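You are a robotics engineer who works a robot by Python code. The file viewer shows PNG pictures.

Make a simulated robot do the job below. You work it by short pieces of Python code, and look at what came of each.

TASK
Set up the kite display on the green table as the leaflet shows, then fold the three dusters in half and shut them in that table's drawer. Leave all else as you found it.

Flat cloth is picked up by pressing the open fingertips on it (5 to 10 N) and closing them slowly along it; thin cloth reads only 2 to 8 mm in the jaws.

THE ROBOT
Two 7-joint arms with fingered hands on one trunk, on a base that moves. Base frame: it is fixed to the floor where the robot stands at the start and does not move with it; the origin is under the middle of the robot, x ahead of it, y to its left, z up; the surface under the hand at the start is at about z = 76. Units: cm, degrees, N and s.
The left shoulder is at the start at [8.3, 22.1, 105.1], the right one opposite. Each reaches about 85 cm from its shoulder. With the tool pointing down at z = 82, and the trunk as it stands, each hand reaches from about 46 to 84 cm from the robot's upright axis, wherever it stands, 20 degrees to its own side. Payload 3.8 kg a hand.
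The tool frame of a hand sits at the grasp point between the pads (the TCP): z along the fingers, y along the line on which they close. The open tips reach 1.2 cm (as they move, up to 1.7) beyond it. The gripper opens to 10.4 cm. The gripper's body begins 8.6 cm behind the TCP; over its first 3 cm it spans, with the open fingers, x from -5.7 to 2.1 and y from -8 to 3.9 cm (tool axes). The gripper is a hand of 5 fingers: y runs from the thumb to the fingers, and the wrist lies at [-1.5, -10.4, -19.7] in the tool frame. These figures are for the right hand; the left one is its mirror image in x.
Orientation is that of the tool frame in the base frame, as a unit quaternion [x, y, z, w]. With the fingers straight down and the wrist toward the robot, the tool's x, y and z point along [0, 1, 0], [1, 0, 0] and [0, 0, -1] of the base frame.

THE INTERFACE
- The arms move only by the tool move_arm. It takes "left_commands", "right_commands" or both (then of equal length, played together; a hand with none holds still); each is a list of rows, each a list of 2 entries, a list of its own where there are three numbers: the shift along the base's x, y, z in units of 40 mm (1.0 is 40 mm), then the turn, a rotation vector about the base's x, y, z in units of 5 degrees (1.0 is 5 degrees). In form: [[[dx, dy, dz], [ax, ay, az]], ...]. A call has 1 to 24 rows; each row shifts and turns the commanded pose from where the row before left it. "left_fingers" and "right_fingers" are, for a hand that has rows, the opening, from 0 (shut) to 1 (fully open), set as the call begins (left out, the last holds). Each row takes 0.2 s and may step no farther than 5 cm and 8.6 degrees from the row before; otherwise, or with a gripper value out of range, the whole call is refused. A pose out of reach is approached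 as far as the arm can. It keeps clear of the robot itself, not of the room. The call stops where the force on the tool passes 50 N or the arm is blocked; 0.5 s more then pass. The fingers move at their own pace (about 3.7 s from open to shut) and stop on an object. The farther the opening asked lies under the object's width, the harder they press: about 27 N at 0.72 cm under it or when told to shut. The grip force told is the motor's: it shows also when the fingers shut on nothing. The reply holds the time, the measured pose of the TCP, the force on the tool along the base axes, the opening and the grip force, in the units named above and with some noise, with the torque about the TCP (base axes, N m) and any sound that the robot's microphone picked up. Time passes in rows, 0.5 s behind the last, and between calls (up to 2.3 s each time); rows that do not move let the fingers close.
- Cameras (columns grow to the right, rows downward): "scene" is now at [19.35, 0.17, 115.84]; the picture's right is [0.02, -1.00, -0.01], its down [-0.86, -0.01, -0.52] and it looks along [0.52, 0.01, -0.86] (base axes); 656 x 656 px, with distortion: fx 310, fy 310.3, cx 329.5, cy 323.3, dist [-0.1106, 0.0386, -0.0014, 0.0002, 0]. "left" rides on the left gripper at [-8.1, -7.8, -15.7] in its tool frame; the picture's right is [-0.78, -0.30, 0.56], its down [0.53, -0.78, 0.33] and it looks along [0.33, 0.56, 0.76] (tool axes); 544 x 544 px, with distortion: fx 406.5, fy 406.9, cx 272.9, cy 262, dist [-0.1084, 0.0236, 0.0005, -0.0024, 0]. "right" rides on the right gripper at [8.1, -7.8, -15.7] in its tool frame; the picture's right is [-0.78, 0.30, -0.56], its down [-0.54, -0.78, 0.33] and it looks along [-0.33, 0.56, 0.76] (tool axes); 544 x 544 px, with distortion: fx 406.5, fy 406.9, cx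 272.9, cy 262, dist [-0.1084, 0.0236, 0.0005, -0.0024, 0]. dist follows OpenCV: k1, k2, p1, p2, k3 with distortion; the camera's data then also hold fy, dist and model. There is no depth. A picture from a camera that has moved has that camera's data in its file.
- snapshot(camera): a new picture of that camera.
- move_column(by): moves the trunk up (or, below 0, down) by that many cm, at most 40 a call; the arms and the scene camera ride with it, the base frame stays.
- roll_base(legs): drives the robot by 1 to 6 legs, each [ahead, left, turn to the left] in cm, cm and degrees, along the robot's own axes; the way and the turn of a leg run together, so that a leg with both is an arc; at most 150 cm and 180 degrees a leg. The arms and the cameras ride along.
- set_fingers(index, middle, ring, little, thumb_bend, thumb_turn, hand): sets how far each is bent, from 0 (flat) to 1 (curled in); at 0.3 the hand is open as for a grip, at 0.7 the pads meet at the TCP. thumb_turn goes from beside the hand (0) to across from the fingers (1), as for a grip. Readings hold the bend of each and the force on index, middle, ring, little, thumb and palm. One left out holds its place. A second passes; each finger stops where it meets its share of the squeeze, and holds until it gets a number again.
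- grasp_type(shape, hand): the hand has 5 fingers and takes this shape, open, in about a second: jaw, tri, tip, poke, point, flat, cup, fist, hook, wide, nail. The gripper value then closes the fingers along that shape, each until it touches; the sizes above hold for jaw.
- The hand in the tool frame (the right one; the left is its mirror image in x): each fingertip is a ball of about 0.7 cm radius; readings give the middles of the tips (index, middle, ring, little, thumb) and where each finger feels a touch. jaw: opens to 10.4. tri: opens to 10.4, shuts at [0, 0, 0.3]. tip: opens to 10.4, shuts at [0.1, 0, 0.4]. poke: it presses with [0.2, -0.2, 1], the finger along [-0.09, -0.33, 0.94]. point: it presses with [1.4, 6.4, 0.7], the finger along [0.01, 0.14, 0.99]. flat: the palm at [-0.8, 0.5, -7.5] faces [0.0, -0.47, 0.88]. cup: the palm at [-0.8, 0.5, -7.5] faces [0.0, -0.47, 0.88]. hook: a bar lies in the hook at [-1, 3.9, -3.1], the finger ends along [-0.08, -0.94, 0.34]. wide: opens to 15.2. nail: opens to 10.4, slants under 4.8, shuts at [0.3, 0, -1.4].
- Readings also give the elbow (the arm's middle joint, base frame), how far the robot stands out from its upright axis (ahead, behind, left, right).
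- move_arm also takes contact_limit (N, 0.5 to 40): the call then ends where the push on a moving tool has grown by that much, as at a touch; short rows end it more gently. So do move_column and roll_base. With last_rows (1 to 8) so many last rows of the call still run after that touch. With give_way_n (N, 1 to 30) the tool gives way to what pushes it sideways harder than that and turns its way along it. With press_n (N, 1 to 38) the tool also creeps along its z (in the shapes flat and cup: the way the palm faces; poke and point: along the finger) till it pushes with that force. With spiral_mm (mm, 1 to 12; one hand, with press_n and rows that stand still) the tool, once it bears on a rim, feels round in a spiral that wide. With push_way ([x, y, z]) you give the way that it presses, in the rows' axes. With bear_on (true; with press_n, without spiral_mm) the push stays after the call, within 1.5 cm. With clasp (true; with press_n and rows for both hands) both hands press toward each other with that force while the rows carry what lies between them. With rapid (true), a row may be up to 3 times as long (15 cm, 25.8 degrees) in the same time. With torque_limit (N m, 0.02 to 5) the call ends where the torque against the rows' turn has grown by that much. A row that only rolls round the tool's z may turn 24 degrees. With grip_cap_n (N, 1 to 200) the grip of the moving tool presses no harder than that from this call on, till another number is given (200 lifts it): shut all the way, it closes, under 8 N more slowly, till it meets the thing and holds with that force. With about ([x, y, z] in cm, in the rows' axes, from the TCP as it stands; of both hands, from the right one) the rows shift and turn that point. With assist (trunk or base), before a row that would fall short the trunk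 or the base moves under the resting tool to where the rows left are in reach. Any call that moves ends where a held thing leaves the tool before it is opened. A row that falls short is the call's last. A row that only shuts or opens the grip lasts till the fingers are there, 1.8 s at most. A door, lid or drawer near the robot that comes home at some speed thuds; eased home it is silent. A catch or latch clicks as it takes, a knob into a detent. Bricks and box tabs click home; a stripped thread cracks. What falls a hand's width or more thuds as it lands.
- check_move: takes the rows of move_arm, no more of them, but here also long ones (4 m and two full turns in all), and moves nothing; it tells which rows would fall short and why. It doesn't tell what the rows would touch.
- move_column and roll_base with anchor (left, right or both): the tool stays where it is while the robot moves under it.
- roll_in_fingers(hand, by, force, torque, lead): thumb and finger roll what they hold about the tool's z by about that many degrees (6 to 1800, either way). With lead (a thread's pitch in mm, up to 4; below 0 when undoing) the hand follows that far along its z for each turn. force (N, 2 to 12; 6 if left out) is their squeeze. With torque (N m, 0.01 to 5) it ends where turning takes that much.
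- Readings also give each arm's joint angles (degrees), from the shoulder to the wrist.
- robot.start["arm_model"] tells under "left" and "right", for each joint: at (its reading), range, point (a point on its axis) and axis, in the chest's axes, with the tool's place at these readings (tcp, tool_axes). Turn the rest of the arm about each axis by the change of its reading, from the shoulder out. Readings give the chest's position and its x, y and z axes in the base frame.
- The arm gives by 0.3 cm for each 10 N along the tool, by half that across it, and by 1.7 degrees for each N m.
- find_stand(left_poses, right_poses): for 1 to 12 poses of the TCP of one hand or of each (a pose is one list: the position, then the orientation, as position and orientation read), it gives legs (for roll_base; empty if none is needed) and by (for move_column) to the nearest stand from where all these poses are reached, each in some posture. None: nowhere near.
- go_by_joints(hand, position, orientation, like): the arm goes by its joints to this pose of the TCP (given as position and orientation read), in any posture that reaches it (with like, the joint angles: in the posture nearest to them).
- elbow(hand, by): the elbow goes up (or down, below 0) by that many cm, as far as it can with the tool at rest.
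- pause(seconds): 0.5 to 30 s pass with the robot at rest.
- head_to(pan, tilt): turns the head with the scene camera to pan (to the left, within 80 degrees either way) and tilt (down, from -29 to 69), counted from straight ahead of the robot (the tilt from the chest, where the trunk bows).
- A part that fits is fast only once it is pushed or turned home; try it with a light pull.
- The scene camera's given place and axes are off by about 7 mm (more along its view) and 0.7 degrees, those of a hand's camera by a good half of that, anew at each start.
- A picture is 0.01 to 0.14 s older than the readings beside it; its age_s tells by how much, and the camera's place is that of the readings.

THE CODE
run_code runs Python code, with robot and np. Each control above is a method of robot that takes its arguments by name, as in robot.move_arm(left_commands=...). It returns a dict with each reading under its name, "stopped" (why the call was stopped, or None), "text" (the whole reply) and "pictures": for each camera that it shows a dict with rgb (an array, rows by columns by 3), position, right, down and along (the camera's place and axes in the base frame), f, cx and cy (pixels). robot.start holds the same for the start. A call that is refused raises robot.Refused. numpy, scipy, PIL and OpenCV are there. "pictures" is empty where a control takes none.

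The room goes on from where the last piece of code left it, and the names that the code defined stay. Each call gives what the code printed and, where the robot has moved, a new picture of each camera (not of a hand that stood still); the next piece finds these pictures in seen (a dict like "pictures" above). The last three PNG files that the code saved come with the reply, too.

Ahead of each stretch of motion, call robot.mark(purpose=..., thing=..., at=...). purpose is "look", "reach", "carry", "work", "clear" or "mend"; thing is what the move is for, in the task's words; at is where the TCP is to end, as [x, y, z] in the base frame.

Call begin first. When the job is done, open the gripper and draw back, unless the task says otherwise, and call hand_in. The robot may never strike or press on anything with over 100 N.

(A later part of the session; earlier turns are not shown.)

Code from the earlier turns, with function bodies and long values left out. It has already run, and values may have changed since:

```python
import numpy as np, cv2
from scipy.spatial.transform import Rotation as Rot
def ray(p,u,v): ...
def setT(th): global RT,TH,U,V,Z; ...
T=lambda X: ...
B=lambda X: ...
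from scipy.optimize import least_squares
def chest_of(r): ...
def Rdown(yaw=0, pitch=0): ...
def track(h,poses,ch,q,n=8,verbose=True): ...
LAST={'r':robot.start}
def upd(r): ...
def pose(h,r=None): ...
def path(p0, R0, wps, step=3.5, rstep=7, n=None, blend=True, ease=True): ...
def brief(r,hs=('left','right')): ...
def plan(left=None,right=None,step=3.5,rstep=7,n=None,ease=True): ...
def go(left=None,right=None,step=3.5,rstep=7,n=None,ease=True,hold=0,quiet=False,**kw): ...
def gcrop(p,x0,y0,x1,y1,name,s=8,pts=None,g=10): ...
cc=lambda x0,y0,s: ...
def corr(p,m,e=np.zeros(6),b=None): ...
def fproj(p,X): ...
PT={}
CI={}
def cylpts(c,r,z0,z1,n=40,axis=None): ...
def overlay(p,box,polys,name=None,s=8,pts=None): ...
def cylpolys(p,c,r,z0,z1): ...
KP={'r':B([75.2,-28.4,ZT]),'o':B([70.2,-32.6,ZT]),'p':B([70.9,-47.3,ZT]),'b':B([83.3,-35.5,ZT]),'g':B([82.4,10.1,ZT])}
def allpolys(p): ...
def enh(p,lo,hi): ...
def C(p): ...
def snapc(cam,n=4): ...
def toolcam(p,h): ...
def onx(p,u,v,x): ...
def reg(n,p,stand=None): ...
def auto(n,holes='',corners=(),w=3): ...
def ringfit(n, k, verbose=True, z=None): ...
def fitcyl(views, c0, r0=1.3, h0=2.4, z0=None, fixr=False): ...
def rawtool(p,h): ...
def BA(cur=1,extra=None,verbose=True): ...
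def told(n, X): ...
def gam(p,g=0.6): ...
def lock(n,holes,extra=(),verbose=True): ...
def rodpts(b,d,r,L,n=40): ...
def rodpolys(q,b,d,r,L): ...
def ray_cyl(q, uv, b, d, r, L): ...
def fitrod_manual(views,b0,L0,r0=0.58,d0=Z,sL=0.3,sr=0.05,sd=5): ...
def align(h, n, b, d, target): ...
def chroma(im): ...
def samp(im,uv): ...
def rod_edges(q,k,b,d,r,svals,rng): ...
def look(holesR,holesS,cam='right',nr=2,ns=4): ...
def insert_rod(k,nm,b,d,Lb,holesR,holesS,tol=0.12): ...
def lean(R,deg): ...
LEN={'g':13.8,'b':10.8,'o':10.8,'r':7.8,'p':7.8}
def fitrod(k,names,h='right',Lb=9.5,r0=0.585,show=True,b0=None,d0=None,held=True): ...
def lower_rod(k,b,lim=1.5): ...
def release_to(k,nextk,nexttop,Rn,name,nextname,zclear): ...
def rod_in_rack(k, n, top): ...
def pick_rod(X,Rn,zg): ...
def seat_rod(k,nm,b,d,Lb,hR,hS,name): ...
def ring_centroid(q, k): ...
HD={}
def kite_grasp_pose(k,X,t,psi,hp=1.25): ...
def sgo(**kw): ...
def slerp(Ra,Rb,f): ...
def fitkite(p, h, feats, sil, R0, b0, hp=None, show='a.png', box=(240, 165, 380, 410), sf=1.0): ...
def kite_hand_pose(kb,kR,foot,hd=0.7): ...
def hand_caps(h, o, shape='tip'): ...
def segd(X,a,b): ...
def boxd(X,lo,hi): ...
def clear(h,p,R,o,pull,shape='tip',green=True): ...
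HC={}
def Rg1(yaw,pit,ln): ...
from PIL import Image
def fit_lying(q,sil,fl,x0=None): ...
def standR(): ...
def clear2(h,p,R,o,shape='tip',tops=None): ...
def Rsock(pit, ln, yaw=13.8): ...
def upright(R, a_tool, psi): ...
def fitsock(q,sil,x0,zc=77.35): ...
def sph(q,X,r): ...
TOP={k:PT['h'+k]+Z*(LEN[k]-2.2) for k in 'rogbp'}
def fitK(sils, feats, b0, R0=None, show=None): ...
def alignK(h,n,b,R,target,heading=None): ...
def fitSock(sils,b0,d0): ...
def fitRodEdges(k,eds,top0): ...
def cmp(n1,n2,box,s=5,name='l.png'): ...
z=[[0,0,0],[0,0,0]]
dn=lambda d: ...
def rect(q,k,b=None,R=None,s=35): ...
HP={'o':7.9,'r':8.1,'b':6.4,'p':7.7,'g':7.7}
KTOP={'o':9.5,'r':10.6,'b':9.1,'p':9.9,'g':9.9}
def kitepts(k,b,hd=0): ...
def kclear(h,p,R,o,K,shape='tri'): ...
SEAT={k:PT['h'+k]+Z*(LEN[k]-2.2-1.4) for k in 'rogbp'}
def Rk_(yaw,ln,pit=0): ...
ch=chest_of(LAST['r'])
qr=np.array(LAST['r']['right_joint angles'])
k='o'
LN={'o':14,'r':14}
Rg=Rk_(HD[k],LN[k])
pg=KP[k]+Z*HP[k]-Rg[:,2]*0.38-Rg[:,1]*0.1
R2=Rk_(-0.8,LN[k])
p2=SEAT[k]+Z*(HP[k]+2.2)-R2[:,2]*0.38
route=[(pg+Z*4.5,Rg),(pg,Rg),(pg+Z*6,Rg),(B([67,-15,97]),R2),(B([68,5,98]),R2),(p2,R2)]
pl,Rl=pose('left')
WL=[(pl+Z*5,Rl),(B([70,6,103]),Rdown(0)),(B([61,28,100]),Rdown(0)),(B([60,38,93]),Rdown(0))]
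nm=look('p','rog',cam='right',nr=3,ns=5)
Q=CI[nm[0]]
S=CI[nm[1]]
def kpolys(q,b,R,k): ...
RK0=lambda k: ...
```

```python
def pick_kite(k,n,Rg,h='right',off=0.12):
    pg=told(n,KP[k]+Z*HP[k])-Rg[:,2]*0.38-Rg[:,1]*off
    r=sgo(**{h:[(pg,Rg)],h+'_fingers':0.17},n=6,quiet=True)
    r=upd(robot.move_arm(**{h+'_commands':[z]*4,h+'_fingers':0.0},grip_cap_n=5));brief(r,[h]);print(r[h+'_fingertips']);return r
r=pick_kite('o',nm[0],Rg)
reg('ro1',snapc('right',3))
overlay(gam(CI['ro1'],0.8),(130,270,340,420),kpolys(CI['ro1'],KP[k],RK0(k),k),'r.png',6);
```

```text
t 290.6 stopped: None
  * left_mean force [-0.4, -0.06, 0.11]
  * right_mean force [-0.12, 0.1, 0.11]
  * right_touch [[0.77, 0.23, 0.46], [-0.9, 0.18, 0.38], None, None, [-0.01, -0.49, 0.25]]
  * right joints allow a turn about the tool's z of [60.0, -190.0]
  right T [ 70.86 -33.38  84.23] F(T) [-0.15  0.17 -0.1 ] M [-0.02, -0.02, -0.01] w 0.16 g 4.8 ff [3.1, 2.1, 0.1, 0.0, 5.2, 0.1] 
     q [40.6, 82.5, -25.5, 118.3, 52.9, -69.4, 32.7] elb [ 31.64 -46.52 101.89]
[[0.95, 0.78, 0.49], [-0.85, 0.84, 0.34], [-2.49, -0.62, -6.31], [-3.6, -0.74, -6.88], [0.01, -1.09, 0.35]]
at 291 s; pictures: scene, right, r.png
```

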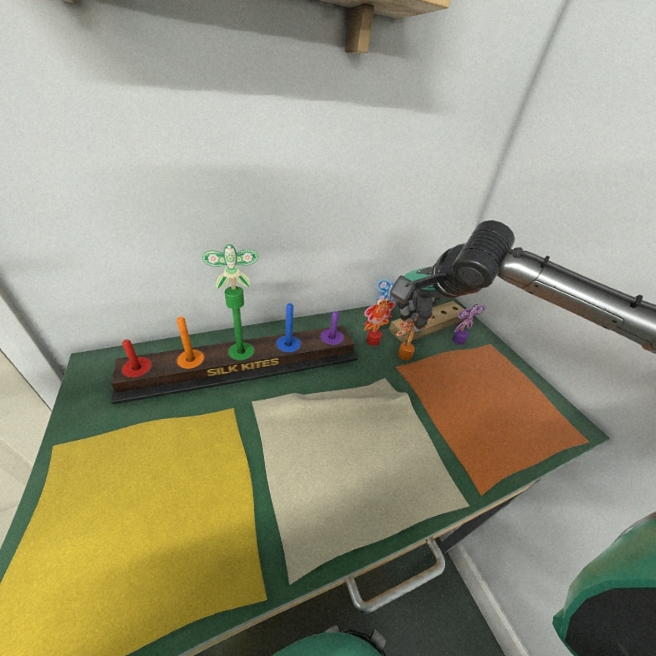

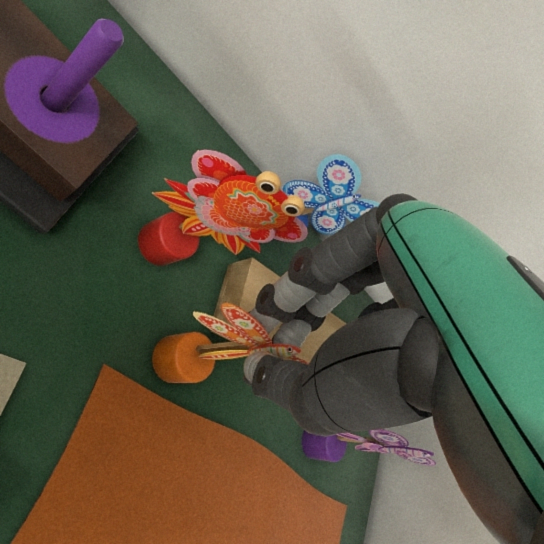

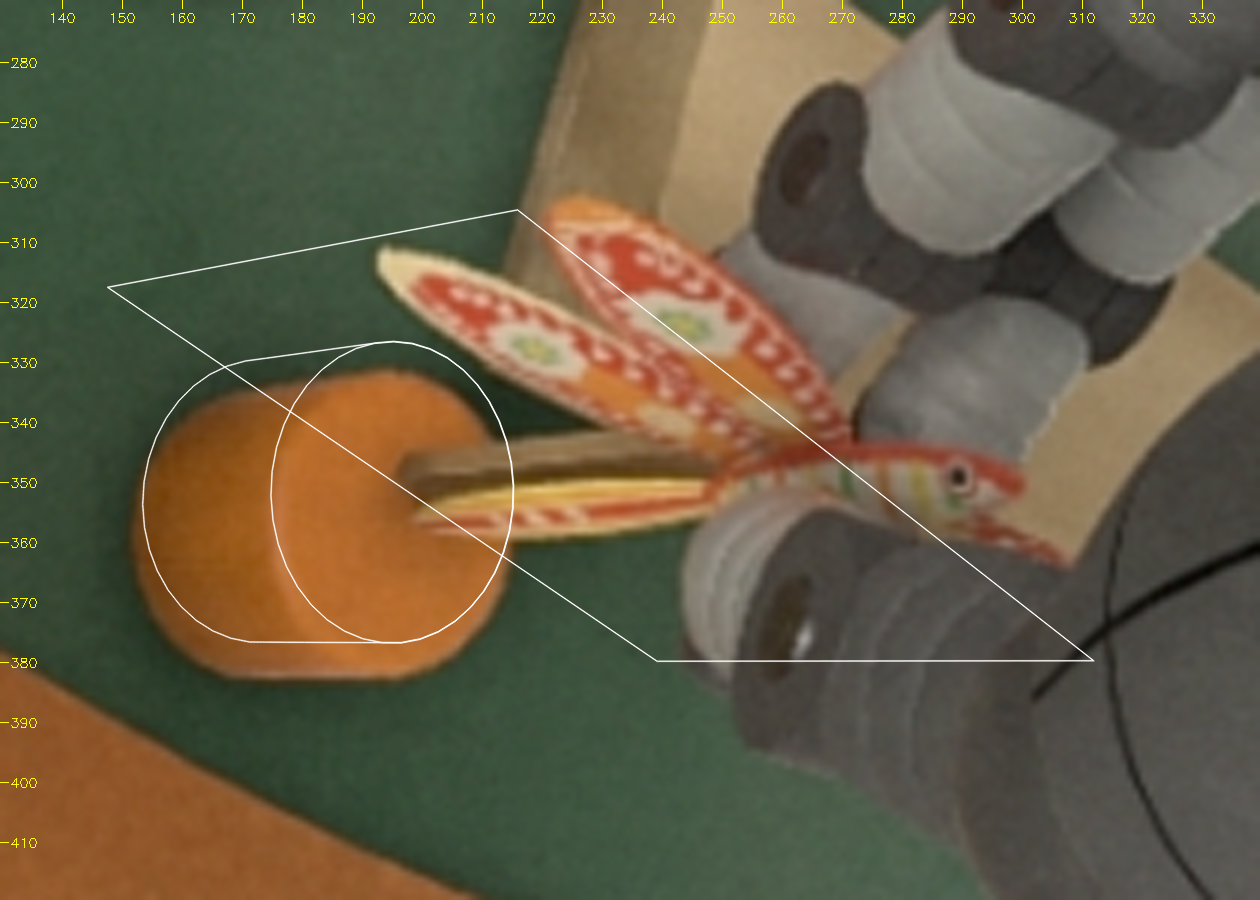

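```python
def autorod(k,names,top0=None,smax=None):
    h=PT['h'+k];Lr=LEN[k]-2.2;t=h+Z*Lr if top0 is None else top0
    for rng in [0.8,0.45]:
        d=(t-h)/np.linalg.norm(t-h);eds=[]
        for n in names:
            sm=Lr-0.7 if smax is None else smax.get(n,Lr-0.7)
            e=rod_edges(CI[n],k,h,d,0.585,np.arange(0.5,sm,0.25),rng)
            if len(e)>=4: eds.append((CI[n],[x[2] for x in e],0.05))
        zt=h[2]+Lr
        def un(x): t=np.array([x[0],x[1],zt]);b=np.array([x[2],x[3],79.05]);d=t-b;return t,b,d/np.linalg.norm(d)
        def f(x):
            t,b,d=un(x);res=[]
            for i,(q,px,sg) in enumerate(eds):
                for p in px:
                    o,w=ray(q,*p);e1=np.cross(w,d);e1/=np.linalg.norm(e1);res.append((abs((o-b)@e1)-x[4+i])/sg)
            return np.r_[res,(x[2:4]-h[:2])/0.07,(x[4:]-0.585)/0.03]
        s=least_squares(f,np.r_[t[:2],h[:2],[0.585]*len(eds)],loss='cauchy');t,b,d=un(s.x)
    print('rod',k,'top',T(t),'off hole',T(t-h)[:2],'foot',T(b-h)[:2],'r',s.x[4:],[len(e[1]) for e in eds],np.median(np.abs(s.fun)).round(2));return t
for kk in 'ro': TOP[kk]=autorod(kk,['l51','s57','l50'])
TOP['b']=autorod('b',['r50','s57','l51']);TOP['p']=autorod('p',['r57','s57','r50'])
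p,R=pose('right');footT=R.T@(KP['o']-U*0.3-p);print(footT)
R2=Rk_(-0.8,14,-2);p2=TOP['o']+Z*1.3-R2@footT
W=[(p+Z*6-U*1.5,R),(B([67,-16,96]),R2),(B([68.5,3,98]),R2),(p2+Z*0.7-U*2,R2),(p2,R2)]
print(T(p2),min(kclear('right',a,b_,1.0,kitepts('g',SEAT['g'])) for a,b_ in path(p,R,W,2,7)))
robot.mark(purpose='carry',thing='orange kite',at=[float(x) for x in p2-Z*2.7])
r=sgo(right=W,step=3.0)
nm=look('or','rog',cam='right',nr=3,ns=8);Q=CI[nm[0]];S=CI[nm[1]];print(nm)
gcrop(gam(S,0.8),140,255,220,375,'s.png',9,g=10)
gcrop(gam(Q,0.8),70,285,290,425,'r.png',7,g=10);
```

```text
rod r top [76.64 14.12 84.65] off hole [-0.11 -0.08] foot [-0.13 -0.01] r [0.58 0.58 0.6 ] [21, 28, 15] 0.14
rod o top [76.48  5.61 87.65] off hole [-0.14 -0.12] foot [-0.06  0.03] r [0.61 0.58] [34, 50] 0.21
rod b top [ 76.46 -11.23  87.65] off hole [0.09 0.  ] foot [ 0.03 -0.02] r [0.6  0.56 0.59] [41, 30, 10] 0.12
rod p top [ 76.37 -19.74  84.65] off hole [ 0.13 -0.03] foot [ 0.   -0.01] r [0.59 0.55 0.59] [16, 22, 16] 0.23
[ 1.92 -0.21  8.05]
[76.98  5.69 97.22] 2.594630413990454
t 294.8 stopped: None
  * right_touch [[0.78, 0.21, 0.53], [-0.87, 0.29, 0.39], None, None, [-0.03, -0.51, 0.31]]
  * right joints allow a turn about the tool's z of [70.0, -110.0]
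  right T [77.12  5.69 97.3 ] F(T) [-0.19  0.07 -0.3 ] M [-0.01, -0.02, 0.0] w 0.15 g 4.9 ff [3.0, 2.3, 0.0, 0.0, 5.3, 0.0] 
     q [119.2, 13.3, -89.1, 79.6, 65.9, -95.2, 61.8] elb [ 53.77 -20.44 112.69]
r58 lock 2 [-0.06 -0.13  0.03] [-0.07  0.   -0.03] res 0.021399336499712263
s58 lock 3 [-0. -0. -0.] [-0.    0.   -0.01] res 0.055248351652892325
['r58', 's58']
at 295 s; pictures: scene, right, s.png, r.png
```

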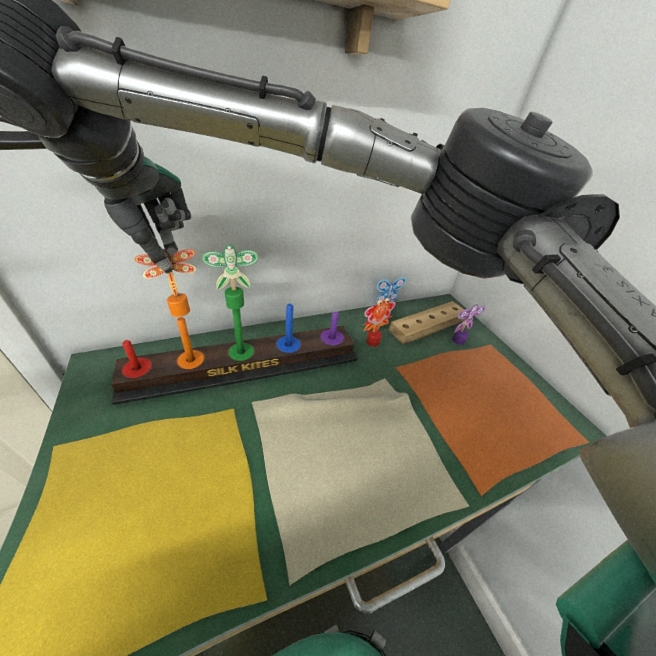

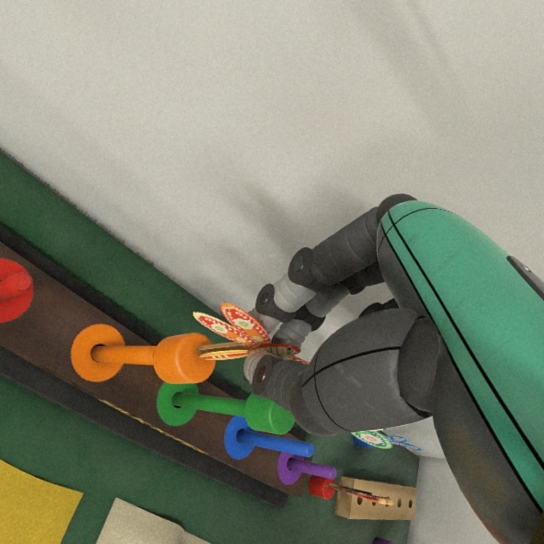

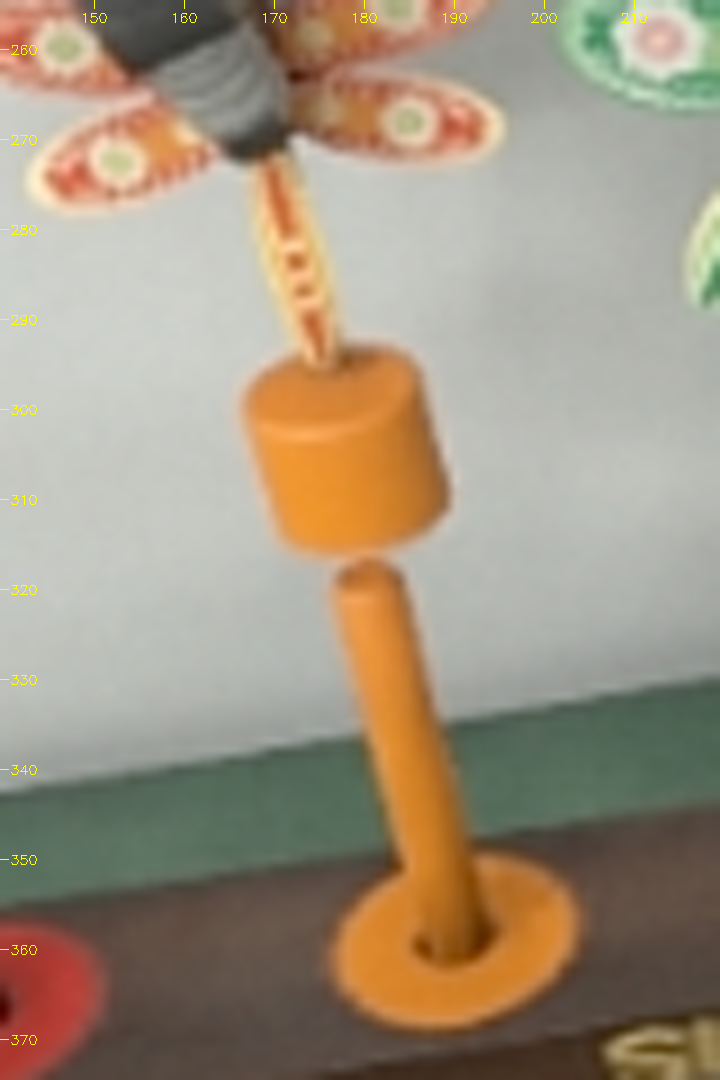

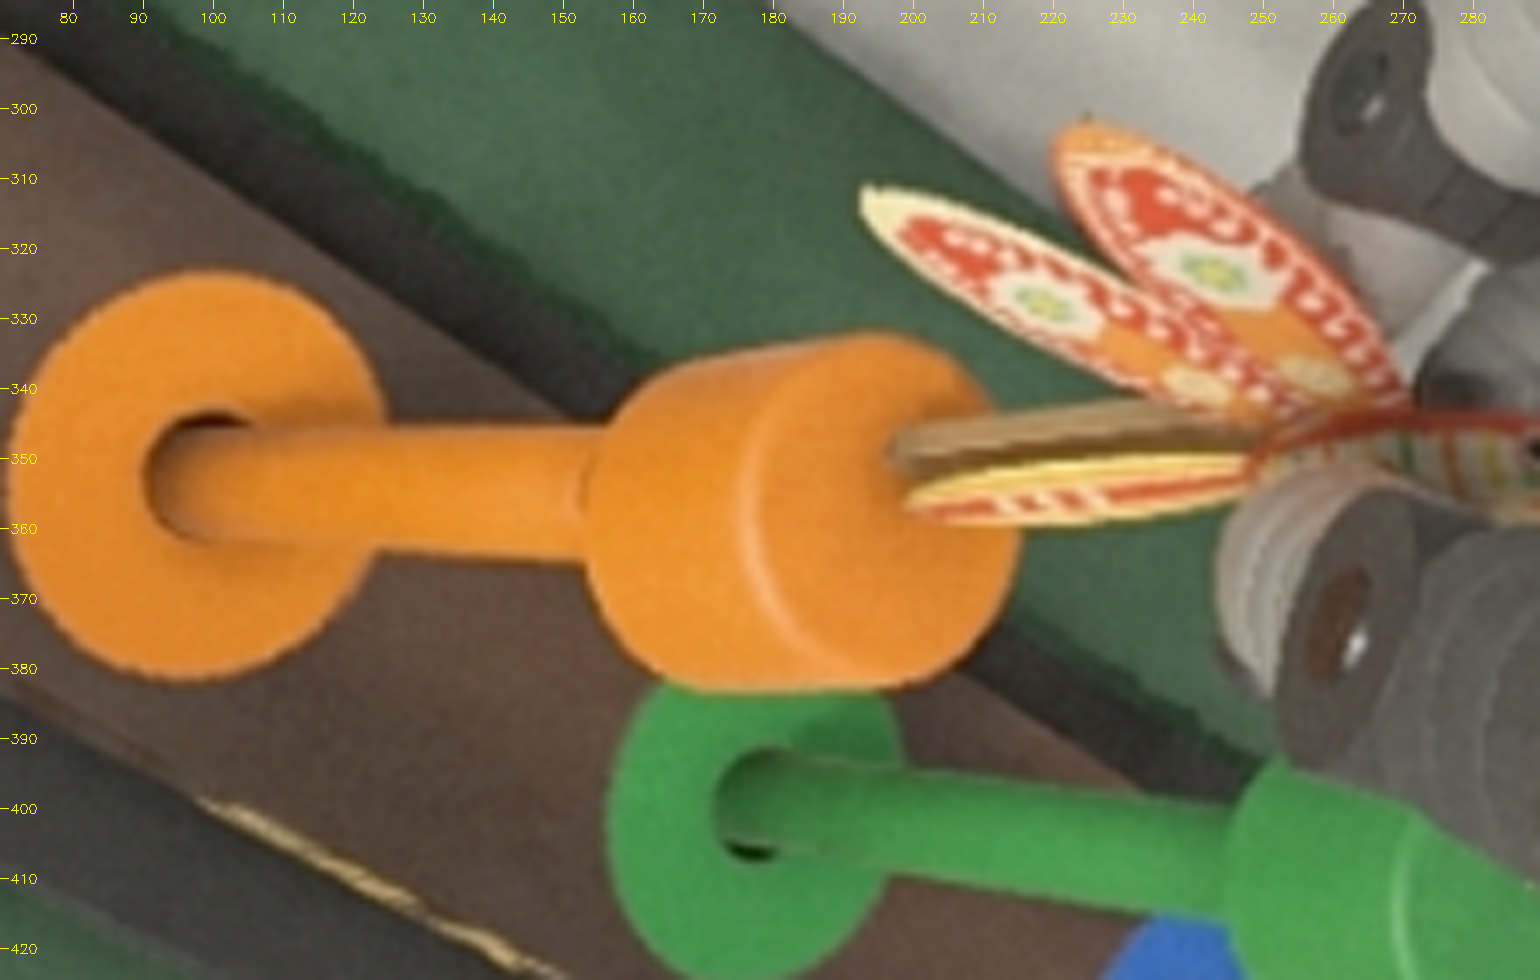

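```python
def relfit(k,views,b0,d):
    # per camera: sideways offset of the rod top from the socket's axis; then solved together
    A=[];y=[]
    for q,sil,ed in views:
        w=b0-q['position'];w[2]=0;w/=np.linalg.norm(w);e=np.cross(Z,w)
        s=least_squares(lambda x:np.r_[ray_cyl(q,sil,b0+e*x[0]+Z*x[1],d,1.4+x[2],2.2)/0.03,x[2]/0.03],[0,0,0],loss='soft_l1');bs=b0+e*s.x[0]
        h=PT['h'+k];t0=TOP[k]
        def f(x):
            t=t0+e*x[0];b=h+e*x[1];dd=(t-b)/np.linalg.norm(t-b);res=[]
            for p in ed:
                o,ww=ray(q,*p);e1=np.cross(ww,dd);e1/=np.linalg.norm(e1);res.append((abs((o-b)@e1)-x[2])/0.04)
            return np.r_[res,x[1]/0.1,(x[2]-0.585)/0.04]
        s2=least_squares(f,[0,0,0.585],loss='soft_l1');t=t0+e*s2.x[0]
        A.append(e[:2]);y.append((t-bs)@e);print(' e',T(e)[:2],'sock',s.x,'rod',s2.x,'rel',round(y[-1],3),np.abs(s.fun).mean().round(1),np.abs(s2.fun).mean().round(1))
    x=np.linalg.lstsq(np.array(A),np.array(y),rcond=None)[0];x=np.r_[x,0];print('move',T(x));return x
def edges_auto(n,k,smax=None):
    h=PT['h'+k];d=TOP[k]-h;Lr=np.linalg.norm(d);return [x[2] for x in rod_edges(CI[n],k,h,d/Lr,0.585,np.arange(0.5,(smax or Lr-0.7),0.2),0.45)]
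cs=cc(140,255,9);cl=cc(70,285,7)
silS=[cs(*p) for p in [(243,405),(258,378),(300,357),(385,344),(412,362),(425,400),(440,455),(450,505),(425,533),(380,548),(320,553),(283,540),(268,495),(255,450)]]
silQ=[cl(*p) for p in [(600,440),(640,392),(700,362),(790,345),(870,332),(940,352),(985,395),(1020,545),(1005,610),(960,665),(890,687),(760,692),(680,686),(625,645),(592,580)]]
edQ=[cl(*p) for p in [(400,427),(500,427),(590,427),(400,550),(500,557),(570,561),(280,430),(280,545)]]
feats=[(S,(0,2.15,6.85),cs(118,162),0.5),(S,(0,-2.15,6.85),cs(410,121),0.5),(S,(0,2.3,8.45),cs(68,48),0.5),(S,(0,-2.3,8.45),cs(398,8),0.7),(Q,(0,2.15,6.85),cl(1042,305),1.5),(Q,(0,2.3,8.45),cl(1212,272),1.5)]
bO,RO=fitK([(S,silS,0.04),(Q,silQ,0.025)],feats,TOP['o']+Z*1.3)
mv=relfit('o',[(S,silS,edges_auto(nm[1],'o')),(Q,silQ,edQ)],bO,RO[:,2]);print(T(TOP['o']-bO))
```

```text
foot [76.38  5.34 89.31] tilt [3.04 1.87] heading -0.7 
res [-0.7  0.2 -0.4  1.4 -1.4 -2.1 -1.8 -0.1  0.6 -0.9 -0.6  0.4 -0.5 -0.8
  1.2  0.2 -0.4  0.2  0.3 -0.2 -0.3  0.2  1.9  1.6 -0.9 -0.2  0.4 -0.
 -0.4 -1.9 -3.3  0.1 -2.3  0.1  0.3  0.   0.6  1.7  0.5 -0.2 -0.2 -0.2
  0.1 -0. ]
 e [-0.14  0.99] sock [ 0.02  0.   -0.03] rod [0.   0.04 0.58] rel 0.239 0.9 0.4
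 e [0.9  0.44] sock [-0.    0.01  0.  ] rod [ 0.02 -0.11  0.6 ] rel 0.23 0.4 0.3
move [0.13 0.26 0.  ]
[ 0.1   0.27 -1.66]
at 295 s; pictures: none, as the robot has not moved
```

```python
tgt=bO+mv;tgt[2]=TOP['o'][2]
p1,R1=alignK('right',nm[0],bO,RO,tgt+Z*0.6);p0,R0=pose('right');print(T(p1-p0),np.degrees(T(Rot.from_matrix(R1@R0.T).as_rotvec())))
r=sgo(right=[(p1,R1)],n=4,quiet=True)
nmA=look('or','rog',cam='right',nr=3,ns=6)
Q=CI[nmA[0]];S=CI[nmA[1]]
overlay(gam(S,0.8),(140,255,220,375),rodpolys(S,tgt+Z*0.6,Z,1.4,2.2)+rodpolys(S,TOP['o']-Z*8.6,Z,0.585,8.6),'s.png',9)
overlay(gam(Q,0.8),(70,285,290,425),rodpolys(Q,tgt+Z*0.6,Z,1.4,2.2)+rodpolys(Q,TOP['o']-Z*8.6,Z,0.585,8.6),'r.png',7);
```

```text
[-0.3  -0.   -1.03] [ 1.87 -3.04 -0.2 ]
r59 lock 2 [-0.02 -0.13  0.05] [-0.07 -0.02 -0.01] res 0.02748436115223285
s59 lock 3 [-0. -0. -0.] [-0.01  0.   -0.  ] res 0.047251790514167176
at 296 s; pictures: scene, right, s.png, r.png
```

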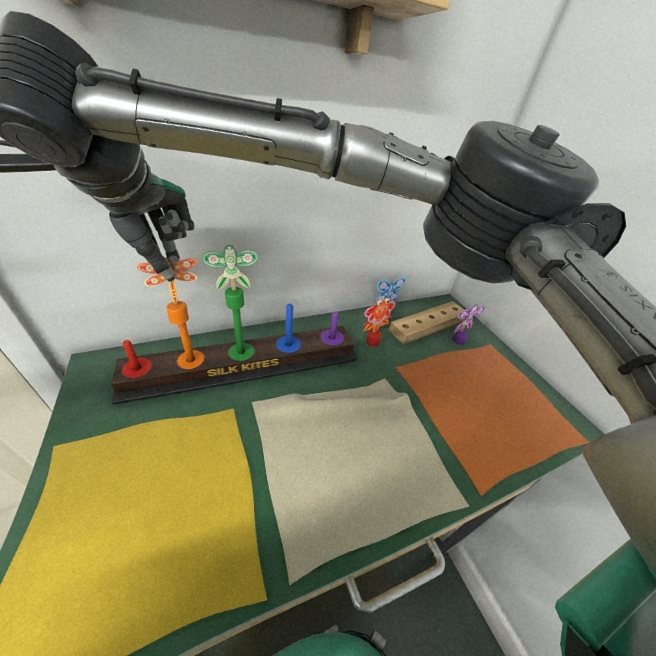

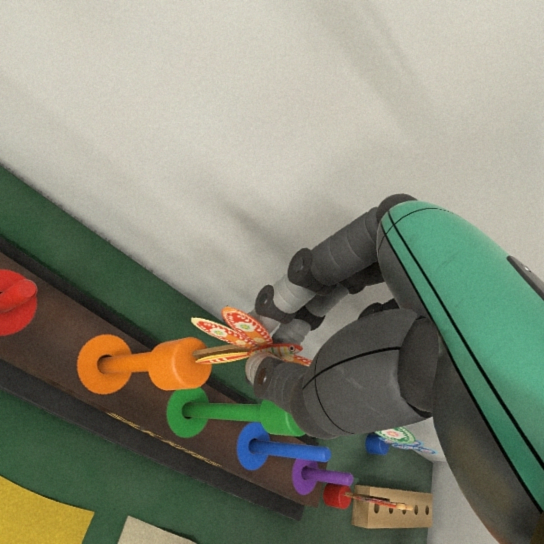

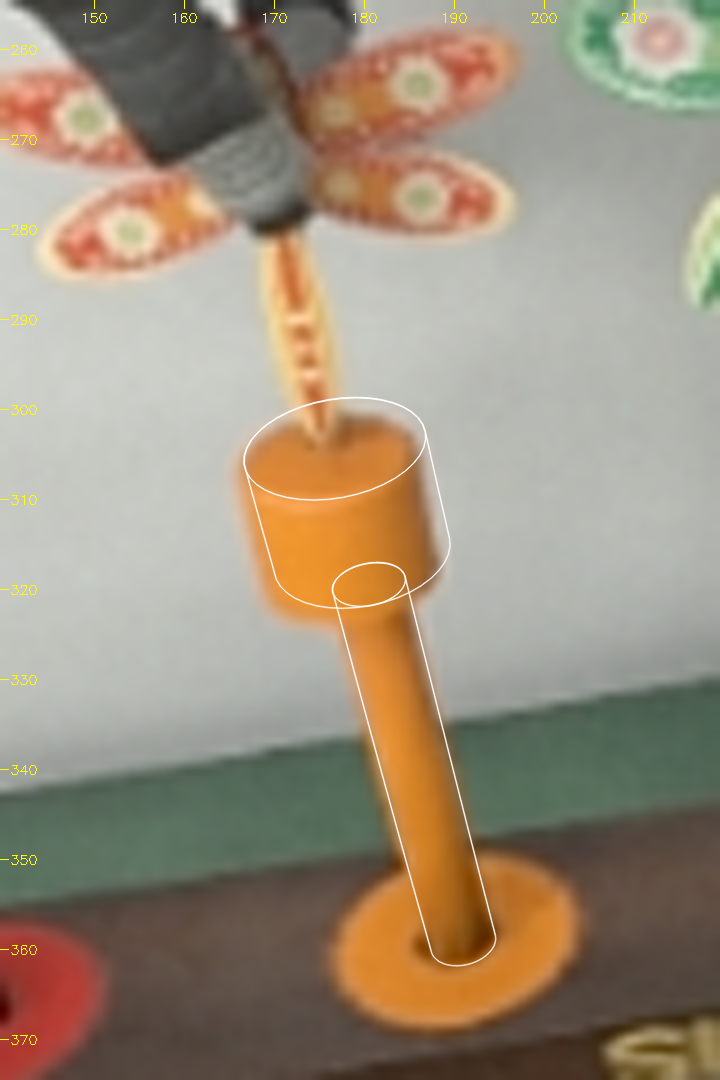

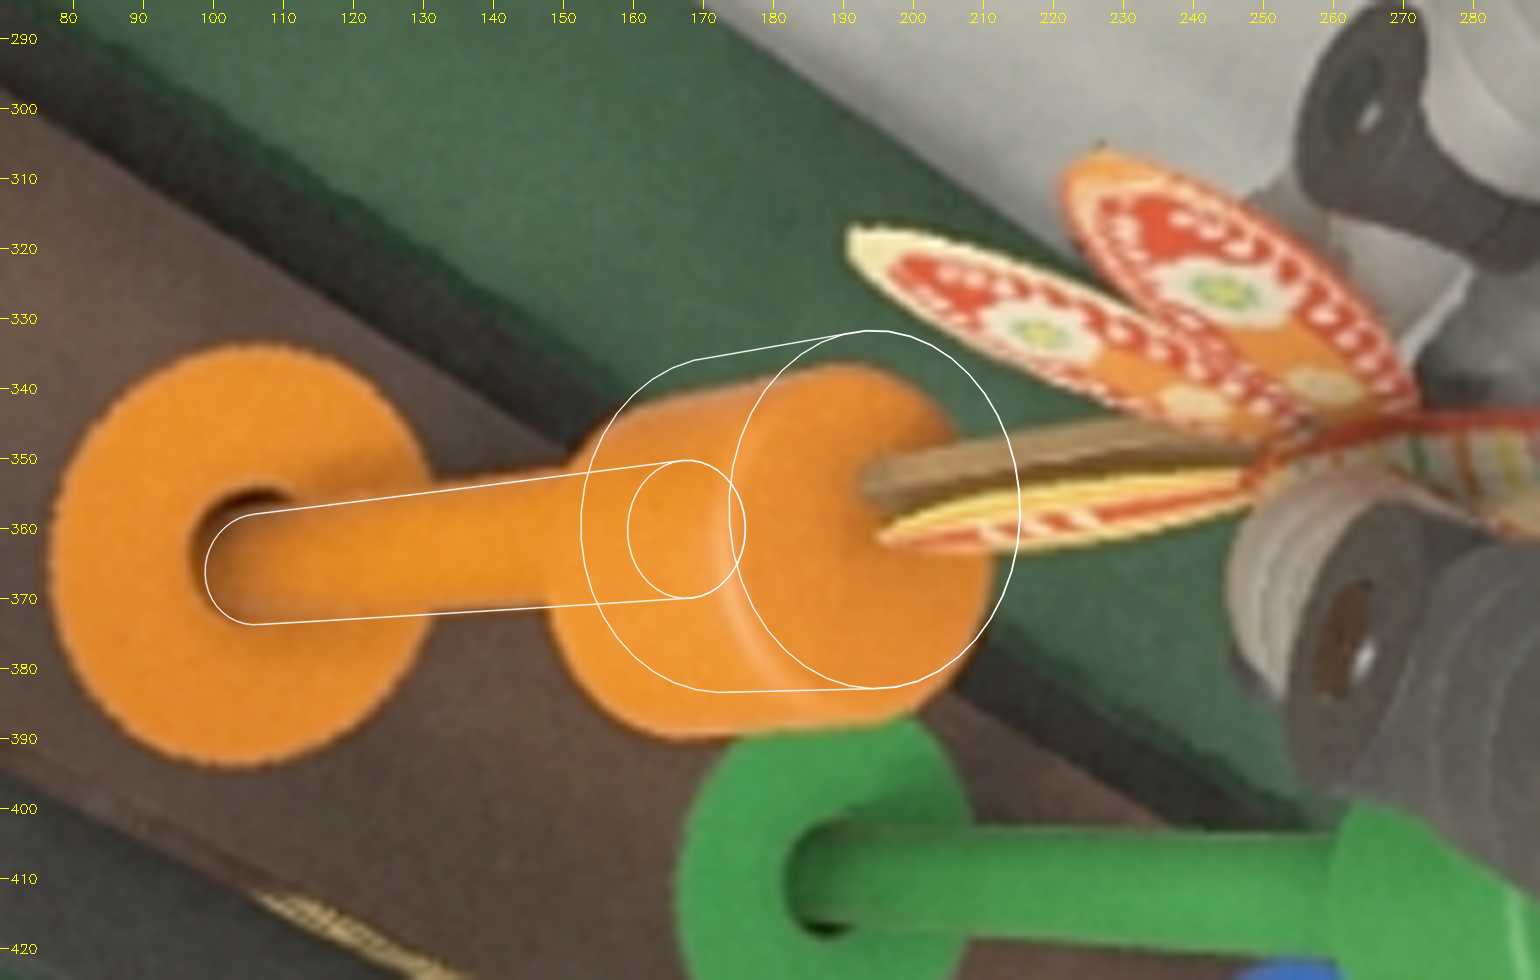

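```python
brief(LAST['r'],['right']);print(LAST['r']['right_fingertips'])
cs=cc(140,255,9);cl=cc(70,285,7)
nmB=look('or','rog',cam='right',nr=3,ns=8);Q=CI[nmB[0]];S=CI[nmB[1]]
print(np.abs(CI[nmA[0]]['rgb'][300:400,140:260].astype(float)-Q['rgb'][300:400,140:260]).mean())
gcrop(gam(S,0.8),140,255,220,375,'s.png',9,g=10)
gcrop(gam(Q,0.8),70,285,290,425,'r.png',7,g=10);
```

```text
t 296.1 stopped: None
  * right_touch [[0.81, 0.15, 0.35], [-0.89, 0.29, 0.38], None, None, [0.0, -0.43, 0.28]]
  * right joints allow a turn about the tool's z of [80.0, -120.0]
  right T [76.73  5.65 96.21] F(T) [-0.04  0.45  0.  ] M [-0.06, 0.01, -0.03] w 0.23 g 5.2 ff [3.2, 2.4, 0.0, 0.0, 5.4, 0.0] 
     q [118.1, 16.0, -89.6, 85.5, 62.7, -93.7, 66.8] elb [ 53.76 -21.81 112.11]
[[0.9, 0.64, 0.41], [-0.85, 0.84, 0.34], [-2.48, -0.45, -6.43], [-3.61, -0.58, -6.89], [-0.07, -1.22, 0.43]]
r60 lock 2 [-0.03 -0.12  0.06] [-0.07 -0.02 -0.  ] res 0.03502779067713391
s60 lock 3 [-0. -0. -0.] [-0.  0. -0.] res 0.07062748504779393
2.041611111111111
at 296 s; pictures: s.png, r.png
```

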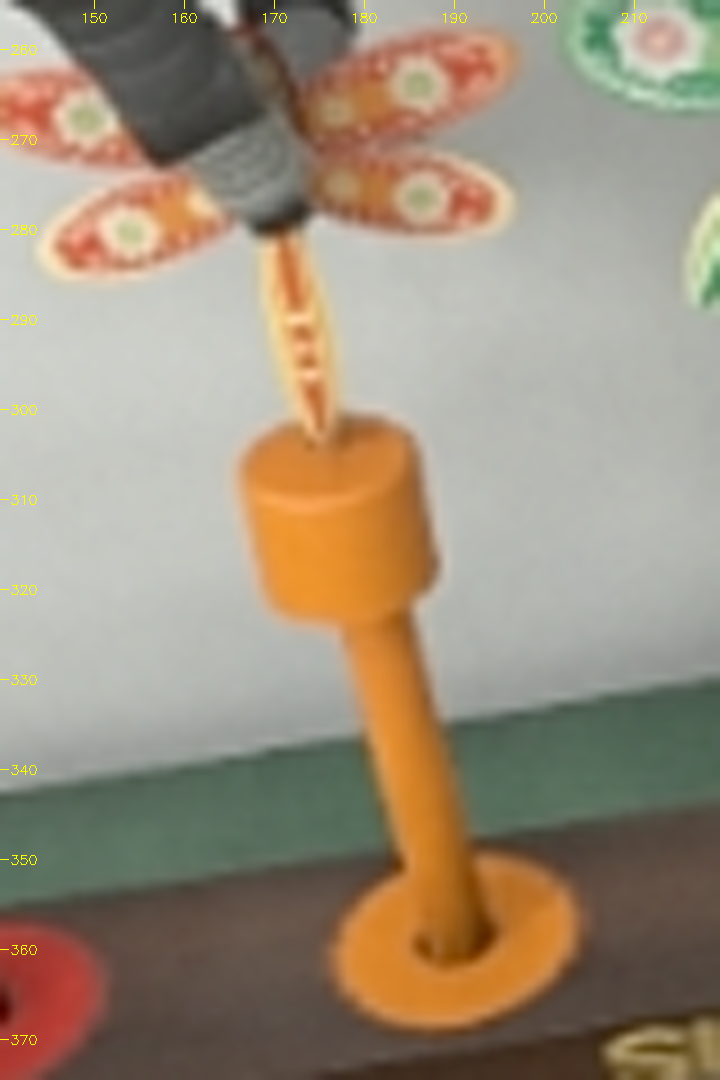

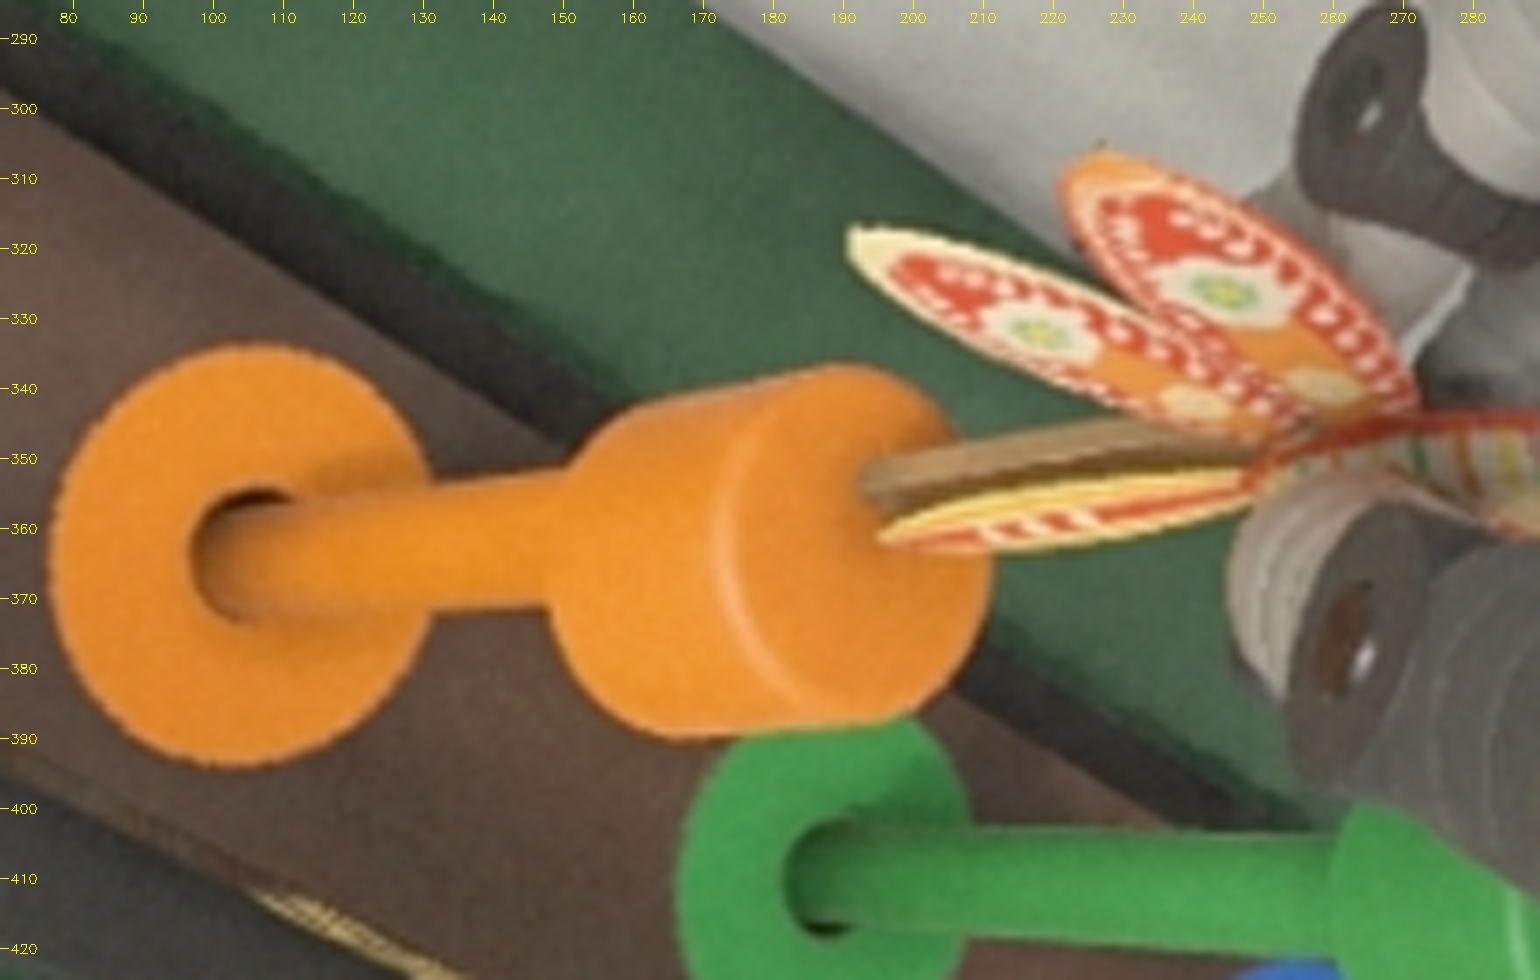

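```python
silS=[cs(*p) for p in [(236,470),(252,443),(295,424),(375,413),(405,429),(418,470),(431,525),(439,570),(415,605),(310,624),(275,611),(260,570),(246,520)]]
silQ=[cl(*p) for p in [(575,458),(610,420),(670,398),(760,378),(840,364),(905,382),(950,425),(993,580),(975,645),(930,700),(800,730),(700,739),(635,728),(585,685),(555,625)]]
edQ=[cl(*p) for p in [(450,482),(500,476),(555,470),(450,610),(500,606),(535,605),(300,499),(290,621)]]
feats=[(S,(0,2.15,6.85),cs(130,232),0.5),(S,(0,-2.15,6.85),cs(422,198),0.5),(S,(0,2.3,8.45),cs(87,118),0.5),(S,(0,-2.3,8.45),cs(418,85),0.5),(Q,(0,2.15,6.85),cl(1038,334),1.5),(Q,(0,2.3,8.45),cl(1224,293),1.5)]
bO,RO=fitK([(S,silS,0.04),(Q,silQ,0.025)],feats,TOP['o']+Z*0.6)
mv=relfit('o',[(S,silS,edges_auto(nmB[1],'o',7.0)),(Q,silQ,edQ)],bO,RO[:,2]);print(T(TOP['o']-bO))
```

```text
foot [76.03  5.75 88.26] tilt [ 3.03 -1.48] heading 2.5 
res [-0.2  0.3 -0.7  1.4 -0.4 -2.  -1.  -0.3  1.7  0.9  0.8 -0.9 -0.1  0.6
  0.9  0.1  0.5  0.3  0.1 -0.3  1.4  1.6  0.8 -0.2  0.5  0.4 -0.3 -0.6
 -1.8 -3.3  0.4 -2.4  0.2  0.6  0.   1.3  1.7  0.4 -0.8 -0.2  0.   0.2
  0.1]
 e [-0.15  0.99] sock [ 0.01 -0.02 -0.01] rod [0.01 0.02 0.58] rel -0.216 0.9 0.5
 e [0.86 0.51] sock [-0.    0.02  0.01] rod [ 0.03 -0.11  0.61] rel 0.35 0.4 0.3
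move [ 0.49 -0.14  0.  ]
[ 0.45 -0.15 -0.61]
at 296 s; pictures: none, as the robot has not moved
```

```python
p,R=pose('right')
r=go(right=[(p+mv-Z*0.15,R)],n=3)
print(r['right_fingertips'])
nmC=look('or','rog',cam='right',nr=3,ns=8);Q=CI[nmC[0]];S=CI[nmC[1]]
bE=bO+mv-Z*0.15
overlay(gam(S,0.8),(140,255,220,375),rodpolys(S,bE,RO[:,2],1.4,2.2)+rodpolys(S,TOP['o']-Z*8.6,Z,0.585,8.6),'s.png',9)
overlay(gam(Q,0.8),(70,285,290,425),rodpolys(Q,bE,RO[:,2],1.4,2.2)+rodpolys(Q,TOP['o']-Z*8.6,Z,0.585,8.6),'r.png',7);
```

```text
t 297.0 stopped: None
  * right_touch [[0.92, 0.1, 0.37], [-0.92, 0.31, 0.38], None, None, [0.0, -0.48, 0.3]]
  * right joints allow a turn about the tool's z of [70.0, -120.0]
  right T [77.24  5.56 96.06] F(T) [-0.19  0.07 -0.3 ] M [-0.02, -0.04, -0.01] w 0.22 g 5.1 ff [3.1, 2.5, 0.1, 0.1, 5.6, 0.1] 
     q [118.8, 15.9, -90.9, 84.5, 63.5, -92.3, 66.5] elb [ 53.7  -21.68 112.4 ]
[[0.9, 0.64, 0.41], [-0.85, 0.84, 0.34], [-2.48, -0.45, -6.43], [-3.61, -0.58, -6.89], [-0.07, -1.22, 0.43]]
r61 lock 2 [-0.03 -0.13  0.03] [-0.07 -0.01 -0.01] res 0.017544567465762384
s61 lock 3 [-0. -0. -0.] [-0.  0. -0.] res 0.030592894418731476
at 297 s; pictures: scene, right, s.png, r.png
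```

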